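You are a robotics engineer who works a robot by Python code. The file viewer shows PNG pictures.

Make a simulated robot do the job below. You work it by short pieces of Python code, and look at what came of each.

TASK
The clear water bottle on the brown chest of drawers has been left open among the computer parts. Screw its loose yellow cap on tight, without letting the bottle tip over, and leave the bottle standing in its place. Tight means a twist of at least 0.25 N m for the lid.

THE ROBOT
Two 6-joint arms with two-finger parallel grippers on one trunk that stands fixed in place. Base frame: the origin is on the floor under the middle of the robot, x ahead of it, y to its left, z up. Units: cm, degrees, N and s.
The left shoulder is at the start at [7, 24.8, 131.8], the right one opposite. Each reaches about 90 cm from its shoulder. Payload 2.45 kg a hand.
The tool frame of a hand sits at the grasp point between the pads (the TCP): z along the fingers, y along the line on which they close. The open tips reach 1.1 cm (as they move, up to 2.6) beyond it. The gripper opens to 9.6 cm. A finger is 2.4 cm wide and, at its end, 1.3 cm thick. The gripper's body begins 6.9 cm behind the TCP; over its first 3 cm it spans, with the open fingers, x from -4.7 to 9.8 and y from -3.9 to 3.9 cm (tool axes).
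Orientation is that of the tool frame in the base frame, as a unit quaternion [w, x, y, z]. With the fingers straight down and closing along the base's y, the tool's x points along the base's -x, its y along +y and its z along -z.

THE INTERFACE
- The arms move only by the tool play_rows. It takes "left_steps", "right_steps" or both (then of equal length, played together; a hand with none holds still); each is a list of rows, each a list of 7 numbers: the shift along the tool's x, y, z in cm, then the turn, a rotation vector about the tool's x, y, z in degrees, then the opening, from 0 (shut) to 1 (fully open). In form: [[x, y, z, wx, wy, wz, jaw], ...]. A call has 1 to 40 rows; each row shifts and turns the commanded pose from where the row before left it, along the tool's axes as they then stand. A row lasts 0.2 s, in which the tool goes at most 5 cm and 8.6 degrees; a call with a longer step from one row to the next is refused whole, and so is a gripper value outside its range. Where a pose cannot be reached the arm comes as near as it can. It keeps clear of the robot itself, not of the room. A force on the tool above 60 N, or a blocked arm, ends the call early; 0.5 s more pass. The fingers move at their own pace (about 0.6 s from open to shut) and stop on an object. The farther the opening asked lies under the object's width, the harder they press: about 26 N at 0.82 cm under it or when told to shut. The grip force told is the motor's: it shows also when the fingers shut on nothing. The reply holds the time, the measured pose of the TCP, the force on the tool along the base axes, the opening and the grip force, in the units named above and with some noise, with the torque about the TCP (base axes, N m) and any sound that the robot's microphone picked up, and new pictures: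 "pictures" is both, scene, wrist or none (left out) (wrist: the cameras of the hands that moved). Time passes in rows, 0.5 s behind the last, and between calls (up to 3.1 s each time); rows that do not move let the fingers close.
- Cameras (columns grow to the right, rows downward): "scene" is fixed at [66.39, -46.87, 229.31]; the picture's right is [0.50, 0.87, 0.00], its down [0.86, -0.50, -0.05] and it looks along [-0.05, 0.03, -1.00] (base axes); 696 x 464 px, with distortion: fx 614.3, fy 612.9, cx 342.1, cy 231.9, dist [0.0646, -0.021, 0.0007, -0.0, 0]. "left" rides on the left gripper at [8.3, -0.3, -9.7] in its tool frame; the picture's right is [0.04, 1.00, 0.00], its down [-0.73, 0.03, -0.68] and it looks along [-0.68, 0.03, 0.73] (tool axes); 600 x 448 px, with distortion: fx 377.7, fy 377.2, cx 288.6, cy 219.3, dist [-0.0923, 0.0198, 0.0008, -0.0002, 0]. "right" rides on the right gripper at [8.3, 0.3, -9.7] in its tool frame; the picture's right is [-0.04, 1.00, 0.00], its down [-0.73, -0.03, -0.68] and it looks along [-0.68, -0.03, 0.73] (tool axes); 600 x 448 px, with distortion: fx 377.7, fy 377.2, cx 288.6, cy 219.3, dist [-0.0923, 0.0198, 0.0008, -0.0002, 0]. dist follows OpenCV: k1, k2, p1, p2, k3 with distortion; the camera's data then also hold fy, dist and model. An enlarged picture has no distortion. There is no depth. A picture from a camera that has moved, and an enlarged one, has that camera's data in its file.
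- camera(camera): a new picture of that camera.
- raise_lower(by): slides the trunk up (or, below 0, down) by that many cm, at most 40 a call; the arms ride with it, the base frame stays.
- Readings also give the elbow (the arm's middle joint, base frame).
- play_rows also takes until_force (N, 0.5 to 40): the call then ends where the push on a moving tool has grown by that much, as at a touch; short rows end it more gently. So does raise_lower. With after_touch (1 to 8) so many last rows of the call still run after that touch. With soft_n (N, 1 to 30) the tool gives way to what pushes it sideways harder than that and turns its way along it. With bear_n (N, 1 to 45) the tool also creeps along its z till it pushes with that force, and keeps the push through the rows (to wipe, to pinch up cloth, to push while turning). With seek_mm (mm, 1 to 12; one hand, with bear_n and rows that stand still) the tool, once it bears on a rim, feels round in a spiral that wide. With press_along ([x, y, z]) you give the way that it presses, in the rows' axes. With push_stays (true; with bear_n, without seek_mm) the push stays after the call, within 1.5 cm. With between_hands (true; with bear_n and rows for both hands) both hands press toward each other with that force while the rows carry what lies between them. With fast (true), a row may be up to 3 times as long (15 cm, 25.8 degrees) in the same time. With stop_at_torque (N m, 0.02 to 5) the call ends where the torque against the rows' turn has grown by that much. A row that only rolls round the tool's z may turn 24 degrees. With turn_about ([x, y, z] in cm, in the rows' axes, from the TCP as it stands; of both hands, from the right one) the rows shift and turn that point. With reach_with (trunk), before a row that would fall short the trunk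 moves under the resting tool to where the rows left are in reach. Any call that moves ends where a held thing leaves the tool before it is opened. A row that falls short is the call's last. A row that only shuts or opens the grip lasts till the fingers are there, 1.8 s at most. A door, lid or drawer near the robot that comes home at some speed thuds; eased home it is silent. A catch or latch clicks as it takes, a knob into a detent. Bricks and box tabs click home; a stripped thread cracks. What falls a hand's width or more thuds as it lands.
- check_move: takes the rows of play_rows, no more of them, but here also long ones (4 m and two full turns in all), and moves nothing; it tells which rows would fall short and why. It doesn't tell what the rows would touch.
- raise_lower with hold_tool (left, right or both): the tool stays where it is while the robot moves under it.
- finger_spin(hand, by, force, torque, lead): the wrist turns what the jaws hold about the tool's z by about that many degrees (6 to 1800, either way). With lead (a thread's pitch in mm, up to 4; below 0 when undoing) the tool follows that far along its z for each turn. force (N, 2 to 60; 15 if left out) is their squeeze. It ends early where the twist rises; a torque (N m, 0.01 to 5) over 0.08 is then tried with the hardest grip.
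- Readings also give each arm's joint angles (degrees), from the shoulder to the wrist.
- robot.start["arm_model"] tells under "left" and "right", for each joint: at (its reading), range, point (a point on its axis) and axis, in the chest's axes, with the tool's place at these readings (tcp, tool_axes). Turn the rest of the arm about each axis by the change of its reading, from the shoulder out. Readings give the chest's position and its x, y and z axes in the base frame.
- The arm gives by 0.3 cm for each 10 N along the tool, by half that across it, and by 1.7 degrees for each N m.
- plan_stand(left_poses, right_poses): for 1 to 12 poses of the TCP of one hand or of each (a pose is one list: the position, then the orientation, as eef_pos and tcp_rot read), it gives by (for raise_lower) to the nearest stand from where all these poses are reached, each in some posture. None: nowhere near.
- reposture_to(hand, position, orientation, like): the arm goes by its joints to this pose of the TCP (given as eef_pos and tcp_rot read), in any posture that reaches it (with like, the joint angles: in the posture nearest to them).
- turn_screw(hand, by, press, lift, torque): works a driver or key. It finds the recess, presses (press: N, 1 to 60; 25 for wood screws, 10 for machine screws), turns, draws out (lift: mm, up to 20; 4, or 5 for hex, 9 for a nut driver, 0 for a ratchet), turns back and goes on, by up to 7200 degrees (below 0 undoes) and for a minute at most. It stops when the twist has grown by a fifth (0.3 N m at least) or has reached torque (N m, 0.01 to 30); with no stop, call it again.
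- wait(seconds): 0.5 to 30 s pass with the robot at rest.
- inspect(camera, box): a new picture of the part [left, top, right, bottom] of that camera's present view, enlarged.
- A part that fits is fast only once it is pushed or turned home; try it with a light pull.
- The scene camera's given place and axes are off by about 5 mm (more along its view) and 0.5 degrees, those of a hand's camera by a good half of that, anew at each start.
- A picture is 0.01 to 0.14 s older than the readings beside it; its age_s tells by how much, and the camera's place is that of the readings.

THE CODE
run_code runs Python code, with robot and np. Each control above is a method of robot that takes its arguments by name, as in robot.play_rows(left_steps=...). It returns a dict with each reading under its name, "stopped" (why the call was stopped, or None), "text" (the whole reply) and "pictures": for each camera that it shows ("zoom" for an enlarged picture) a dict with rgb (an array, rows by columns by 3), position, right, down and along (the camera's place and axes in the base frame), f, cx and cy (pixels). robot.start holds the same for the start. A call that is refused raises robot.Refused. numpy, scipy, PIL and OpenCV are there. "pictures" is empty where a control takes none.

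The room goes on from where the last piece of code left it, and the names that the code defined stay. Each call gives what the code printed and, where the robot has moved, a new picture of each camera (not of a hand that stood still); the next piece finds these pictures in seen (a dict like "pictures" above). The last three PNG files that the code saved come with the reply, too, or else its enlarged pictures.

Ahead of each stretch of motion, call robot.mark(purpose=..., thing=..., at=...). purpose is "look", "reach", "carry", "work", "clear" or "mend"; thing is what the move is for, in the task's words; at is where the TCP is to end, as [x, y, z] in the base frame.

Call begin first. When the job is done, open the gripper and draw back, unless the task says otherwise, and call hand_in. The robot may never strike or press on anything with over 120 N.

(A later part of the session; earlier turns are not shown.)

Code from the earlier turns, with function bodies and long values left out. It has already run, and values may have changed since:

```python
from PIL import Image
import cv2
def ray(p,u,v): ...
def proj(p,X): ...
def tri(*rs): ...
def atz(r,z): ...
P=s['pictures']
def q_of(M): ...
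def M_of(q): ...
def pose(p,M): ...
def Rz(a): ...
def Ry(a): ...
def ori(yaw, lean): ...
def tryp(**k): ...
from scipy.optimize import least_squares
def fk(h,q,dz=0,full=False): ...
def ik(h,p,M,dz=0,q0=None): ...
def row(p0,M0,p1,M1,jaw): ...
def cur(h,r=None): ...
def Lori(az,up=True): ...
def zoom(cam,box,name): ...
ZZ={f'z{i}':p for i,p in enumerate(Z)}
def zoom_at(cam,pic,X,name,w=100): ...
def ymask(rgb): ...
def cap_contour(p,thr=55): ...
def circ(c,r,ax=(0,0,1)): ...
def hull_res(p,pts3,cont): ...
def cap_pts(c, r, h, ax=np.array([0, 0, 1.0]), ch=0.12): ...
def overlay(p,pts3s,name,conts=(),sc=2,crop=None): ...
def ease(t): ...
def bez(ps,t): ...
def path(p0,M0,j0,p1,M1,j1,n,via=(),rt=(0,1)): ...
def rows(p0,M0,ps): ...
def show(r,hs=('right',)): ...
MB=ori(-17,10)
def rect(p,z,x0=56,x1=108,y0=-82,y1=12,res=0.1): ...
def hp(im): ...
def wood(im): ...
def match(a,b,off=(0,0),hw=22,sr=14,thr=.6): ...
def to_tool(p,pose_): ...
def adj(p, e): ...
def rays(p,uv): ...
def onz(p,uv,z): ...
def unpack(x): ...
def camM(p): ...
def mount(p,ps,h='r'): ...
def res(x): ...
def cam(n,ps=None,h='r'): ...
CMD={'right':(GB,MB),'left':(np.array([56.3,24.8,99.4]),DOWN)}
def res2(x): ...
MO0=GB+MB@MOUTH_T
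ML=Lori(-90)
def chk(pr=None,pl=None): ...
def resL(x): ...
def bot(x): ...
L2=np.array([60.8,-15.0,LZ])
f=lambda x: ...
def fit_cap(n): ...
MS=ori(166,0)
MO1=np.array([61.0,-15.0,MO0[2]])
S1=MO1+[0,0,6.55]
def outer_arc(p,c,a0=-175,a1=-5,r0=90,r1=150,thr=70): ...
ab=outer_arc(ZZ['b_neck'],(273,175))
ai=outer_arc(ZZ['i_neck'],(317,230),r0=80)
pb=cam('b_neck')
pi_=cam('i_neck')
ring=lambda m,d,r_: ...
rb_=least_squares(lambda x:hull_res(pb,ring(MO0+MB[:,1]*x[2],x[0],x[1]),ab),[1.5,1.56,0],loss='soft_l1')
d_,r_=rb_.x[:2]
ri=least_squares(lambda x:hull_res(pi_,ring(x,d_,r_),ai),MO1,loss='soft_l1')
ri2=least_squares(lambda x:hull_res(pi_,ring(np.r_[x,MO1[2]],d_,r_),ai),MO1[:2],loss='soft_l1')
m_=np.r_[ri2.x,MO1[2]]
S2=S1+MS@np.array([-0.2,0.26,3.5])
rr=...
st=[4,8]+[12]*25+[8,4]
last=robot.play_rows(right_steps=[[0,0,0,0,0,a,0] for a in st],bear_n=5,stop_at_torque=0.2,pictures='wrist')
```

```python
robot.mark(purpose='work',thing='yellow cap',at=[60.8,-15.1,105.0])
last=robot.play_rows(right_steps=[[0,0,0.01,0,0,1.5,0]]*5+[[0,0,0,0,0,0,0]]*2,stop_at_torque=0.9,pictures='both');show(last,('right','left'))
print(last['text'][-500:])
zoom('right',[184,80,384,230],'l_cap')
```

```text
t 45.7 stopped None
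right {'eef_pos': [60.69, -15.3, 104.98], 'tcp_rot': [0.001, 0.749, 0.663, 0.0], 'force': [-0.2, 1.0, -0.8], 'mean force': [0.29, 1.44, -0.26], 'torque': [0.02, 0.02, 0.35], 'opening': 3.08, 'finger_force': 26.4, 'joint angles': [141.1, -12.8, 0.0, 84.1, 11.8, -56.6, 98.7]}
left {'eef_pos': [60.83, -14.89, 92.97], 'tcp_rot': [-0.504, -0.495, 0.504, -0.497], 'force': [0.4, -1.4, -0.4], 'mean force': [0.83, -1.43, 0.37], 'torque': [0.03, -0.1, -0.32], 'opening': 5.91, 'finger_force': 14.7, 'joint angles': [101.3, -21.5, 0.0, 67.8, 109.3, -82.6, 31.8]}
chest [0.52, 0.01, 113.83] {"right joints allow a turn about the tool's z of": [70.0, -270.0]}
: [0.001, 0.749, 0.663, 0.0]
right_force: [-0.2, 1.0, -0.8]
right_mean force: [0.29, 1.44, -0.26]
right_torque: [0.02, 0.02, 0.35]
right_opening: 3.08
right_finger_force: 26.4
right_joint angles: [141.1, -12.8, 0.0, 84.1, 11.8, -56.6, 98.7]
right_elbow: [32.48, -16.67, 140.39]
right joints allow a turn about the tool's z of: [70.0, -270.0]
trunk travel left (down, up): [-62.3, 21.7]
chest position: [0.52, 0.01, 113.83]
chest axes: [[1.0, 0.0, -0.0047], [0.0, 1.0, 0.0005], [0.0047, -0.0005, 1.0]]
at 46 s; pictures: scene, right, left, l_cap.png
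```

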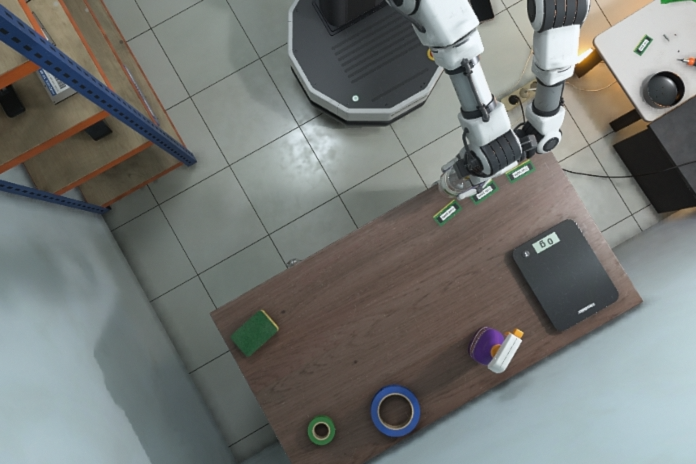

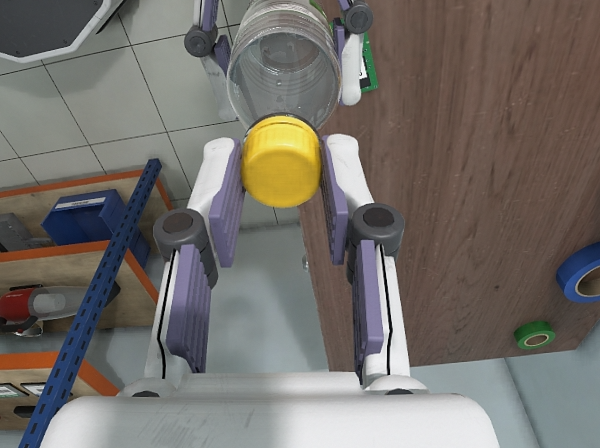

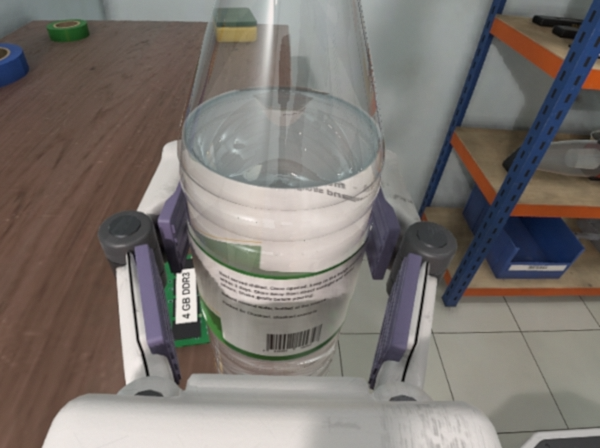

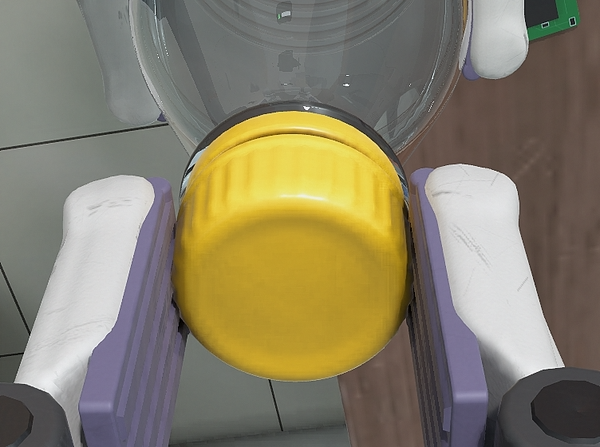

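```python
last=robot.play_rows(right_steps=[[0,0,0.01,0,0,1.0,0]]*3+[[0,0,0,0,0,0,0]]*2,pictures='both');show(last,('right','left'))
zoom('right',[184,80,384,230],'m_cap')
im=np.vstack([ZZ[n]['rgb'][90:260,160:430] for n in('j_cap','k_cap','l_cap','m_cap')])
Image.fromarray(cv2.resize(im,None,fx=2,fy=2,interpolation=cv2.INTER_CUBIC)).save('cmp.png')
```

```text
t 46.8 stopped None
right {'eef_pos': [60.72, -15.03, 105.06], 'tcp_rot': [0.002, 0.767, 0.642, -0.001], 'force': [-0.7, -0.4, 2.9], 'mean force': [-0.66, 0.43, 2.55], 'torque': [0.01, 0.08, 0.47], 'opening': 3.08, 'finger_force': 25.7, 'joint angles': [141.1, -13.0, 0.0, 84.0, 11.7, -56.7, 101.8]}
left {'eef_pos': [60.83, -14.86, 92.96], 'tcp_rot': [0.505, 0.494, -0.504, 0.497], 'force': [1.9, -0.2, -1.1], 'mean force': [0.67, -0.49, 0.11], 'torque': [-0.03, -0.04, -0.46], 'opening': 5.91, 'finger_force': 15.1, 'joint angles': [101.1, -21.4, 0.0, 67.5, 109.1, -82.8, 32.0]}
chest [0.49, 0.02, 113.84] {"right joints allow a turn about the tool's z of": [70.0, -270.0]}
at 47 s; pictures: scene, right, left, m_cap.png, cmp.png
```

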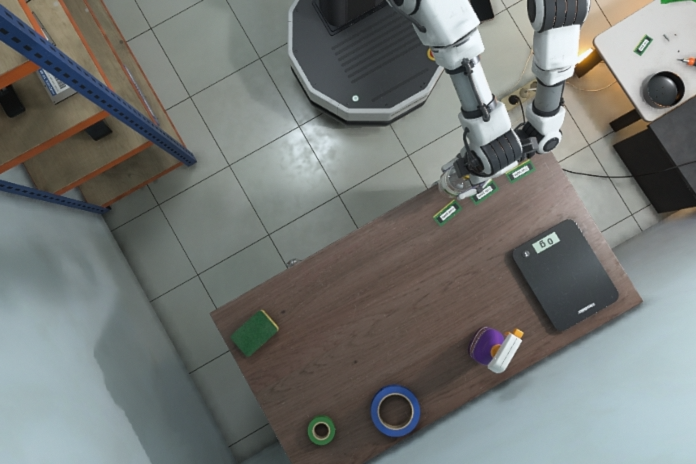

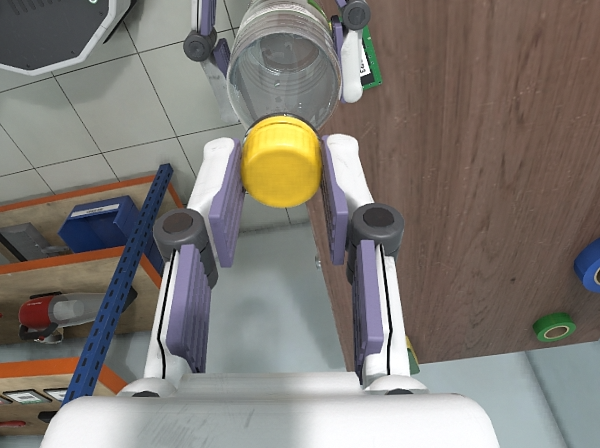

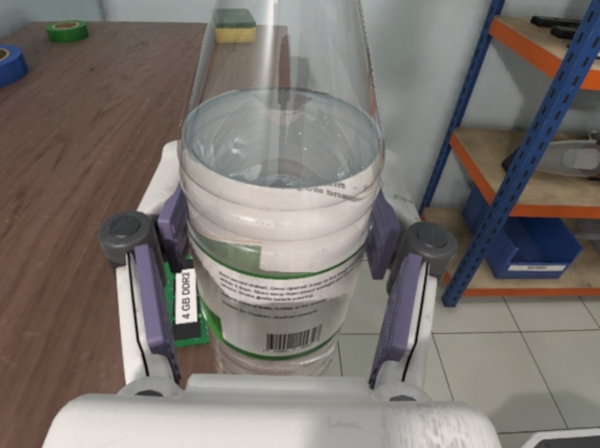

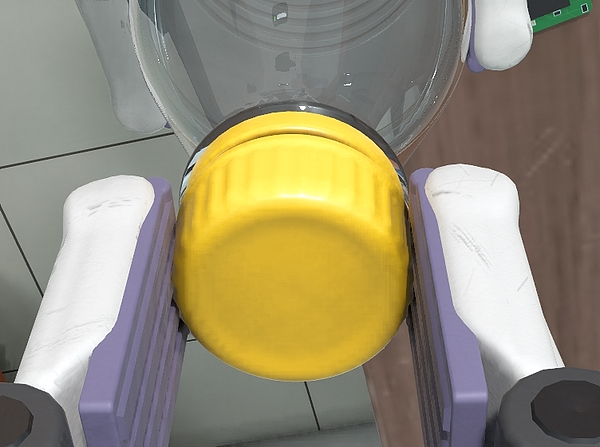

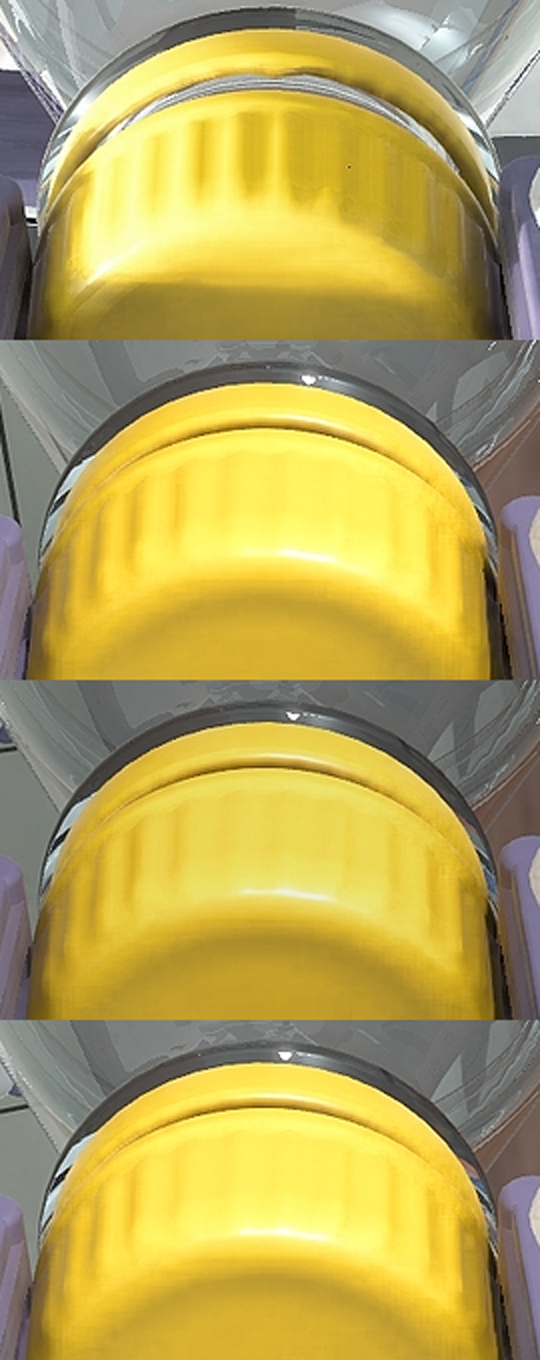

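```python
L3=L2+[-1,11,0]
pl_=[(L2,ML,.9)]+path(L2,ML,.9,L3,ML,1,8)
robot.mark(purpose='clear',thing='water bottle',at=L3.round(1).tolist())
last=robot.play_rows(left_steps=rows(L2,ML,pl_));show(last,('right','left'))
CMD['left']=(L3,ML);B0=cur('right')
if last['stopped'] is None and abs(last['right_opening']-3.08)<.1:
    robot.mark(purpose='carry',thing='water bottle',at=[72.6,-45.6,105.0])
    last=robot.raise_lower(by=8);show(last,('right','left'))
    p0,M0=cur('right');yaw0=np.degrees(np.arctan2(-M0[1,0],-M0[0,0]));print(yaw0)
    MP=ori(yaw0-37,0);P1=np.array([72.6,-45.6,p0[2]-8+.8])
    pr_=path(p0,M0,0,P1,MP,0,18,via=[np.r_[P1[:2]+[-1,1.5],p0[2]-1]])
    rr=rows(p0,M0,pr_);print(robot.check_move(right_steps=rr+[[0,0,1.2,0,0,0,0]])['text'])
```

```text
rows 9 max step 2.03 0.0
t 49.5 stopped None
right {'eef_pos': [60.7, -14.99, 105.06], 'tcp_rot': [0.003, 0.77, 0.638, -0.001], 'force': [-0.5, -1.0, 2.5], 'torque': [-0.04, 0.03, 0.0], 'opening': 3.08, 'finger_force': 25.8, 'joint angles': [141.0, -13.0, 0.0, 84.0, 11.7, -56.7, 102.7]}
left {'eef_pos': [59.78, -3.92, 92.86], 'tcp_rot': [0.502, 0.498, -0.5, 0.5], 'force': [0.0, -1.4, 0.6], 'torque': [-0.03, 0.01, 0.01], 'opening': 9.44, 'finger_force': 0.0, 'joint angles': [104.4, -10.0, 0.0, 79.3, 99.7, -88.4, 24.7]}
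chest [0.61, -0.12, 113.77] {"left joints allow a turn about the tool's z of": [190.0, -140.0]}
t 51.1 stopped None
right {'eef_pos': [60.8, -15.05, 112.86], 'tcp_rot': [0.002, 0.771, 0.637, -0.001], 'force': [0.7, -0.1, -4.1], 'torque': [0.04, 0.01, 0.01], 'opening': 3.08, 'finger_force': 25.8, 'joint angles': [141.1, -13.0, 0.0, 84.3, 11.7, -56.3, 102.6]}
left {'eef_pos': [59.82, -3.92, 100.64], 'tcp_rot': [0.502, 0.499, -0.5, 0.499], 'force': [-0.6, 0.4, 0.3], 'torque': [0.03, 0.0, -0.01], 'opening': 9.44, 'finger_force': 0.1, 'joint angles': [104.4, -10.0, 0.0, 79.5, 99.7, -88.4, 24.6]}
chest [0.57, 0.03, 121.81] {}
-100.87319462207302
rows 18 max step 3.47 3.07
every row is in reach
at 51 s; pictures: scene, right, left
```

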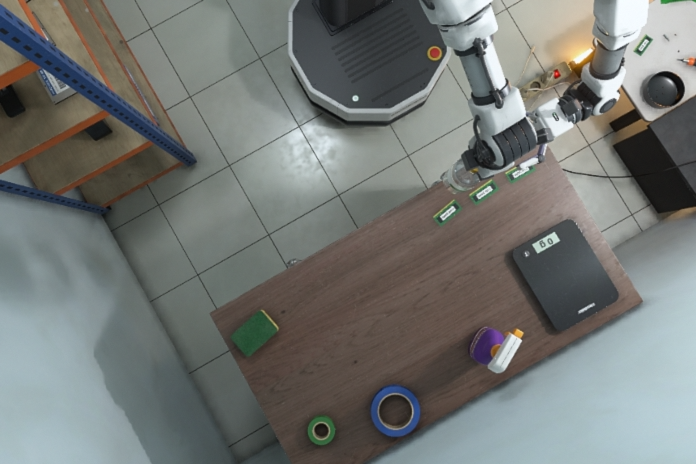

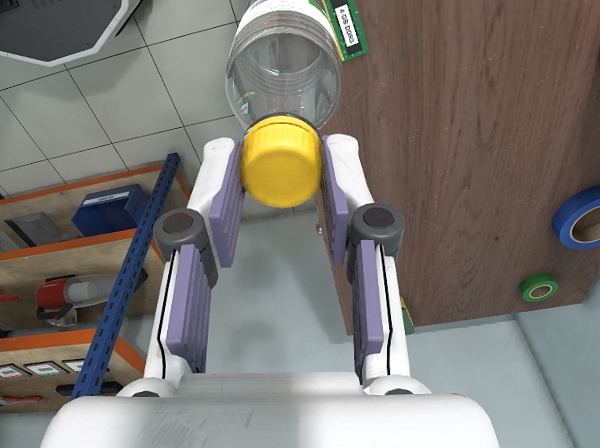

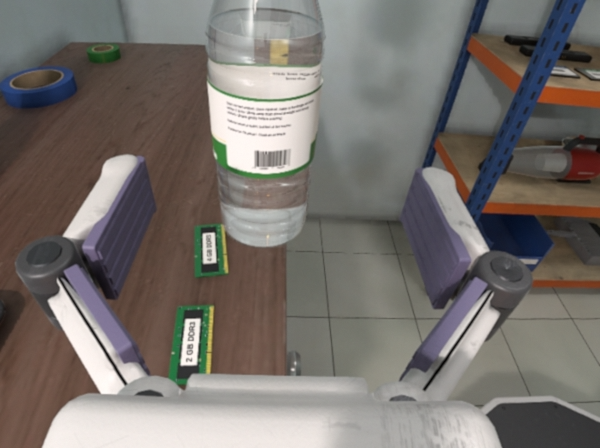

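```python
robot.mark(purpose='carry',thing='water bottle',at=[72.6,-45.6,105.0])
last=robot.play_rows(right_steps=rr);show(last)
if last['stopped'] is None:
    last=robot.play_rows(right_steps=[[0,0,.13,0,0,0,0]]*9,until_force=4,pictures='both');show(last)
```

```text
t 55.0 stopped None
right {'eef_pos': [73.04, -45.88, 105.82], 'tcp_rot': [-0.002, 0.932, 0.362, -0.001], 'force': [-0.3, -0.1, -3.3], 'torque': [-0.04, 0.0, 0.02], 'opening': 3.08, 'finger_force': 26.1, 'joint angles': [102.8, 17.8, 0.0, 17.5, -3.9, -84.6, 120.6]}
chest [0.77, -0.27, 121.84] {"right joints allow a turn about the tool's z of": [50.0, -290.0]}
t 57.4 stopped stopped in row 9 (right hand): the force on the tool changed by as much as was asked; the commanded pose now lies on the row's line, as far along as the tool got
right {'eef_pos': [73.07, -45.85, 104.88], 'tcp_rot': [-0.002, 0.932, 0.362, -0.001], 'force': [0.2, -0.3, -3.0], 'torque': [-0.01, -0.02, -0.01], 'opening': 3.08, 'finger_force': 25.6, 'joint angles': [102.2, 17.8, 0.0, 17.8, -3.7, -83.8, 120.6]}
chest [0.72, -0.23, 121.84] {"right joints allow a turn about the tool's z of": [50.0, -290.0], 'stopped in row 9 (right hand)': "the force on the tool changed by as much as was asked; the commanded pose now lies on the row's line, as far along as the tool got"}
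at 57 s; pictures: scene, right
```

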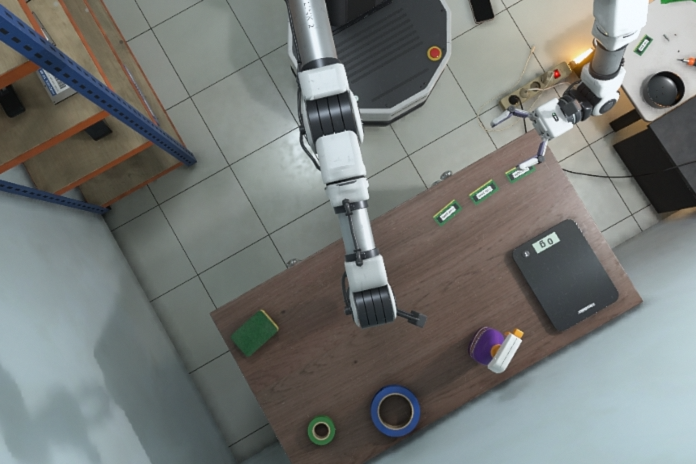

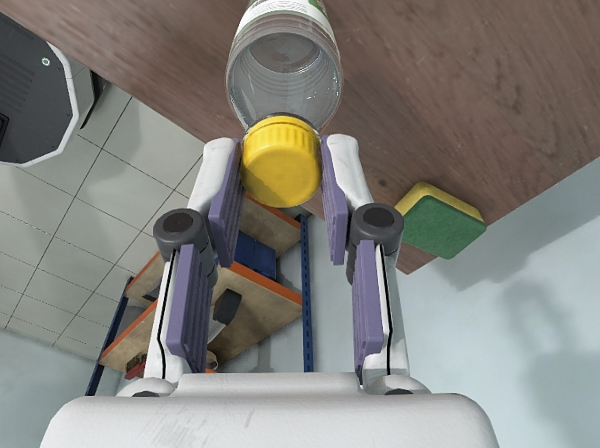

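```python
p0,M0=cur('right');pa=p0-[0,0,.12];PE=np.array([59.,-41.5,114.])
pr_=[(pa,M0,0),(pa,M0,0),(pa,M0,.36),(pa,M0,.8)]+path(pa,M0,.8,PE,M0,1,11,via=[pa+[-1.5,.5,7]])
rr=rows(p0,M0,pr_);c=robot.check_move(right_steps=rr);print(c['text'])
if 'short' not in c['text']:
    robot.mark(purpose='clear',thing='water bottle',at=PE.tolist())
    last=robot.play_rows(right_steps=rr,pictures='both');show(last)
    zoom('scene',[296,255,412,332],'fin_top')
    pl=robot.camera(camera='left')['pictures']['left'];zoom_at('left',pl,[72.9,-45.7,92],'fin_left',200)
    a=P['scene']['rgb'];b=last['pictures']['scene']['rgb'];Image.fromarray(np.hstack([a,b])).save('fin_cmp.png')
```

```text
rows 15 max step 2.57 0.0
every row is in reach
t 61.8 stopped None
right {'eef_pos': [58.66, -41.06, 114.09], 'tcp_rot': [-0.001, 0.932, 0.362, 0.002], 'force': [-0.4, 0.5, 0.1], 'torque': [0.01, 0.02, -0.03], 'opening': 9.41, 'finger_force': 0.1, 'joint angles': [144.6, 22.0, 0.0, 85.0, -20.7, -58.9, 135.3]}
chest [0.55, -0.1, 121.7] {"right joints allow a turn about the tool's z of": [30.0, -300.0]}
at 62 s; pictures: scene, right, fin_top.png, fin_left.png, fin_cmp.png
```

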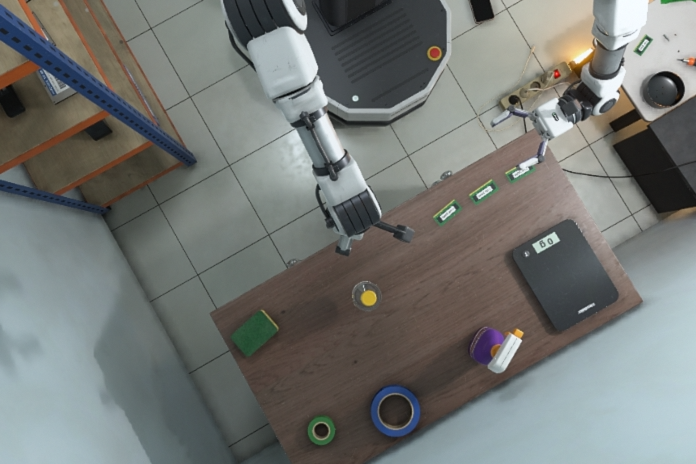

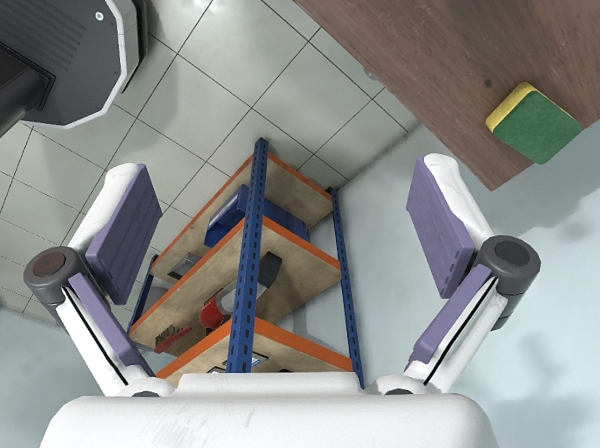

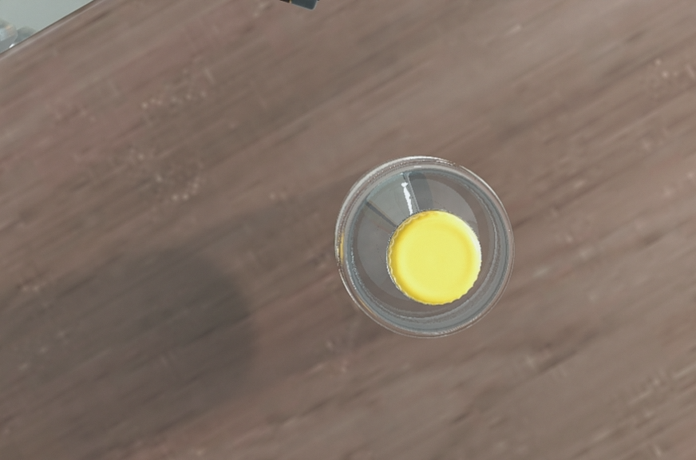

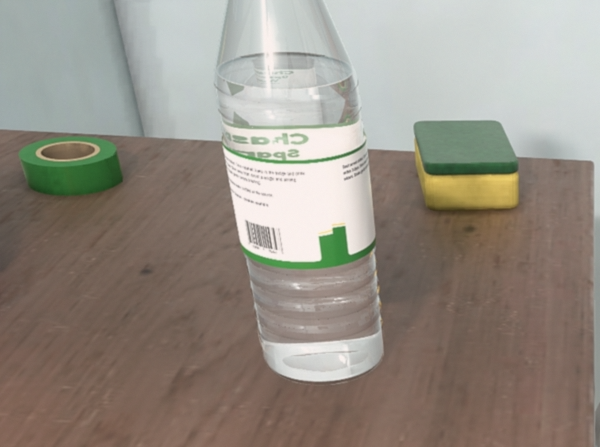

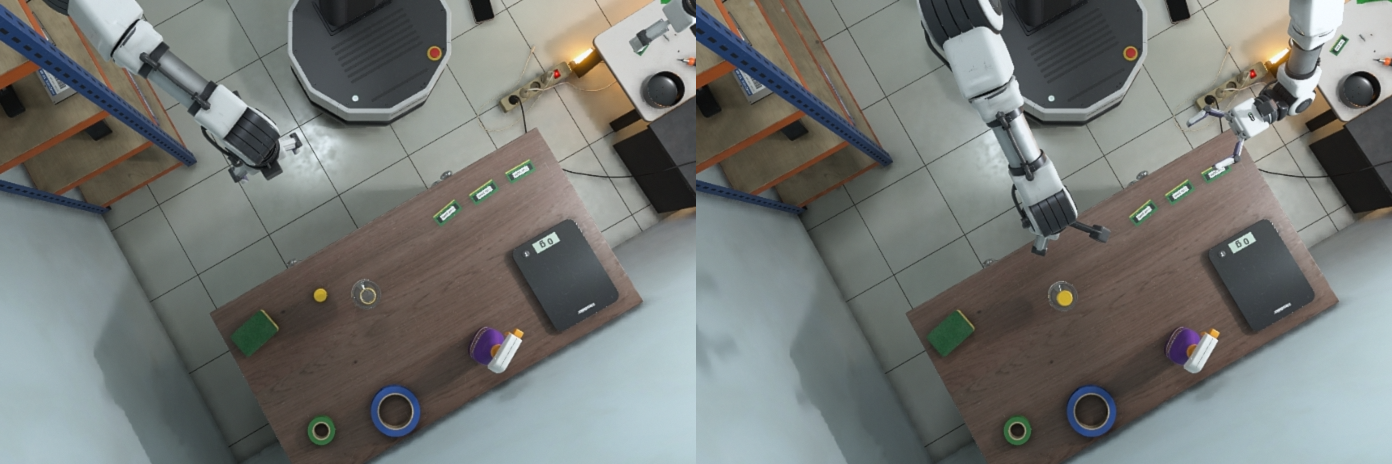

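Request:
hand_in()

```text
Handed in.
```

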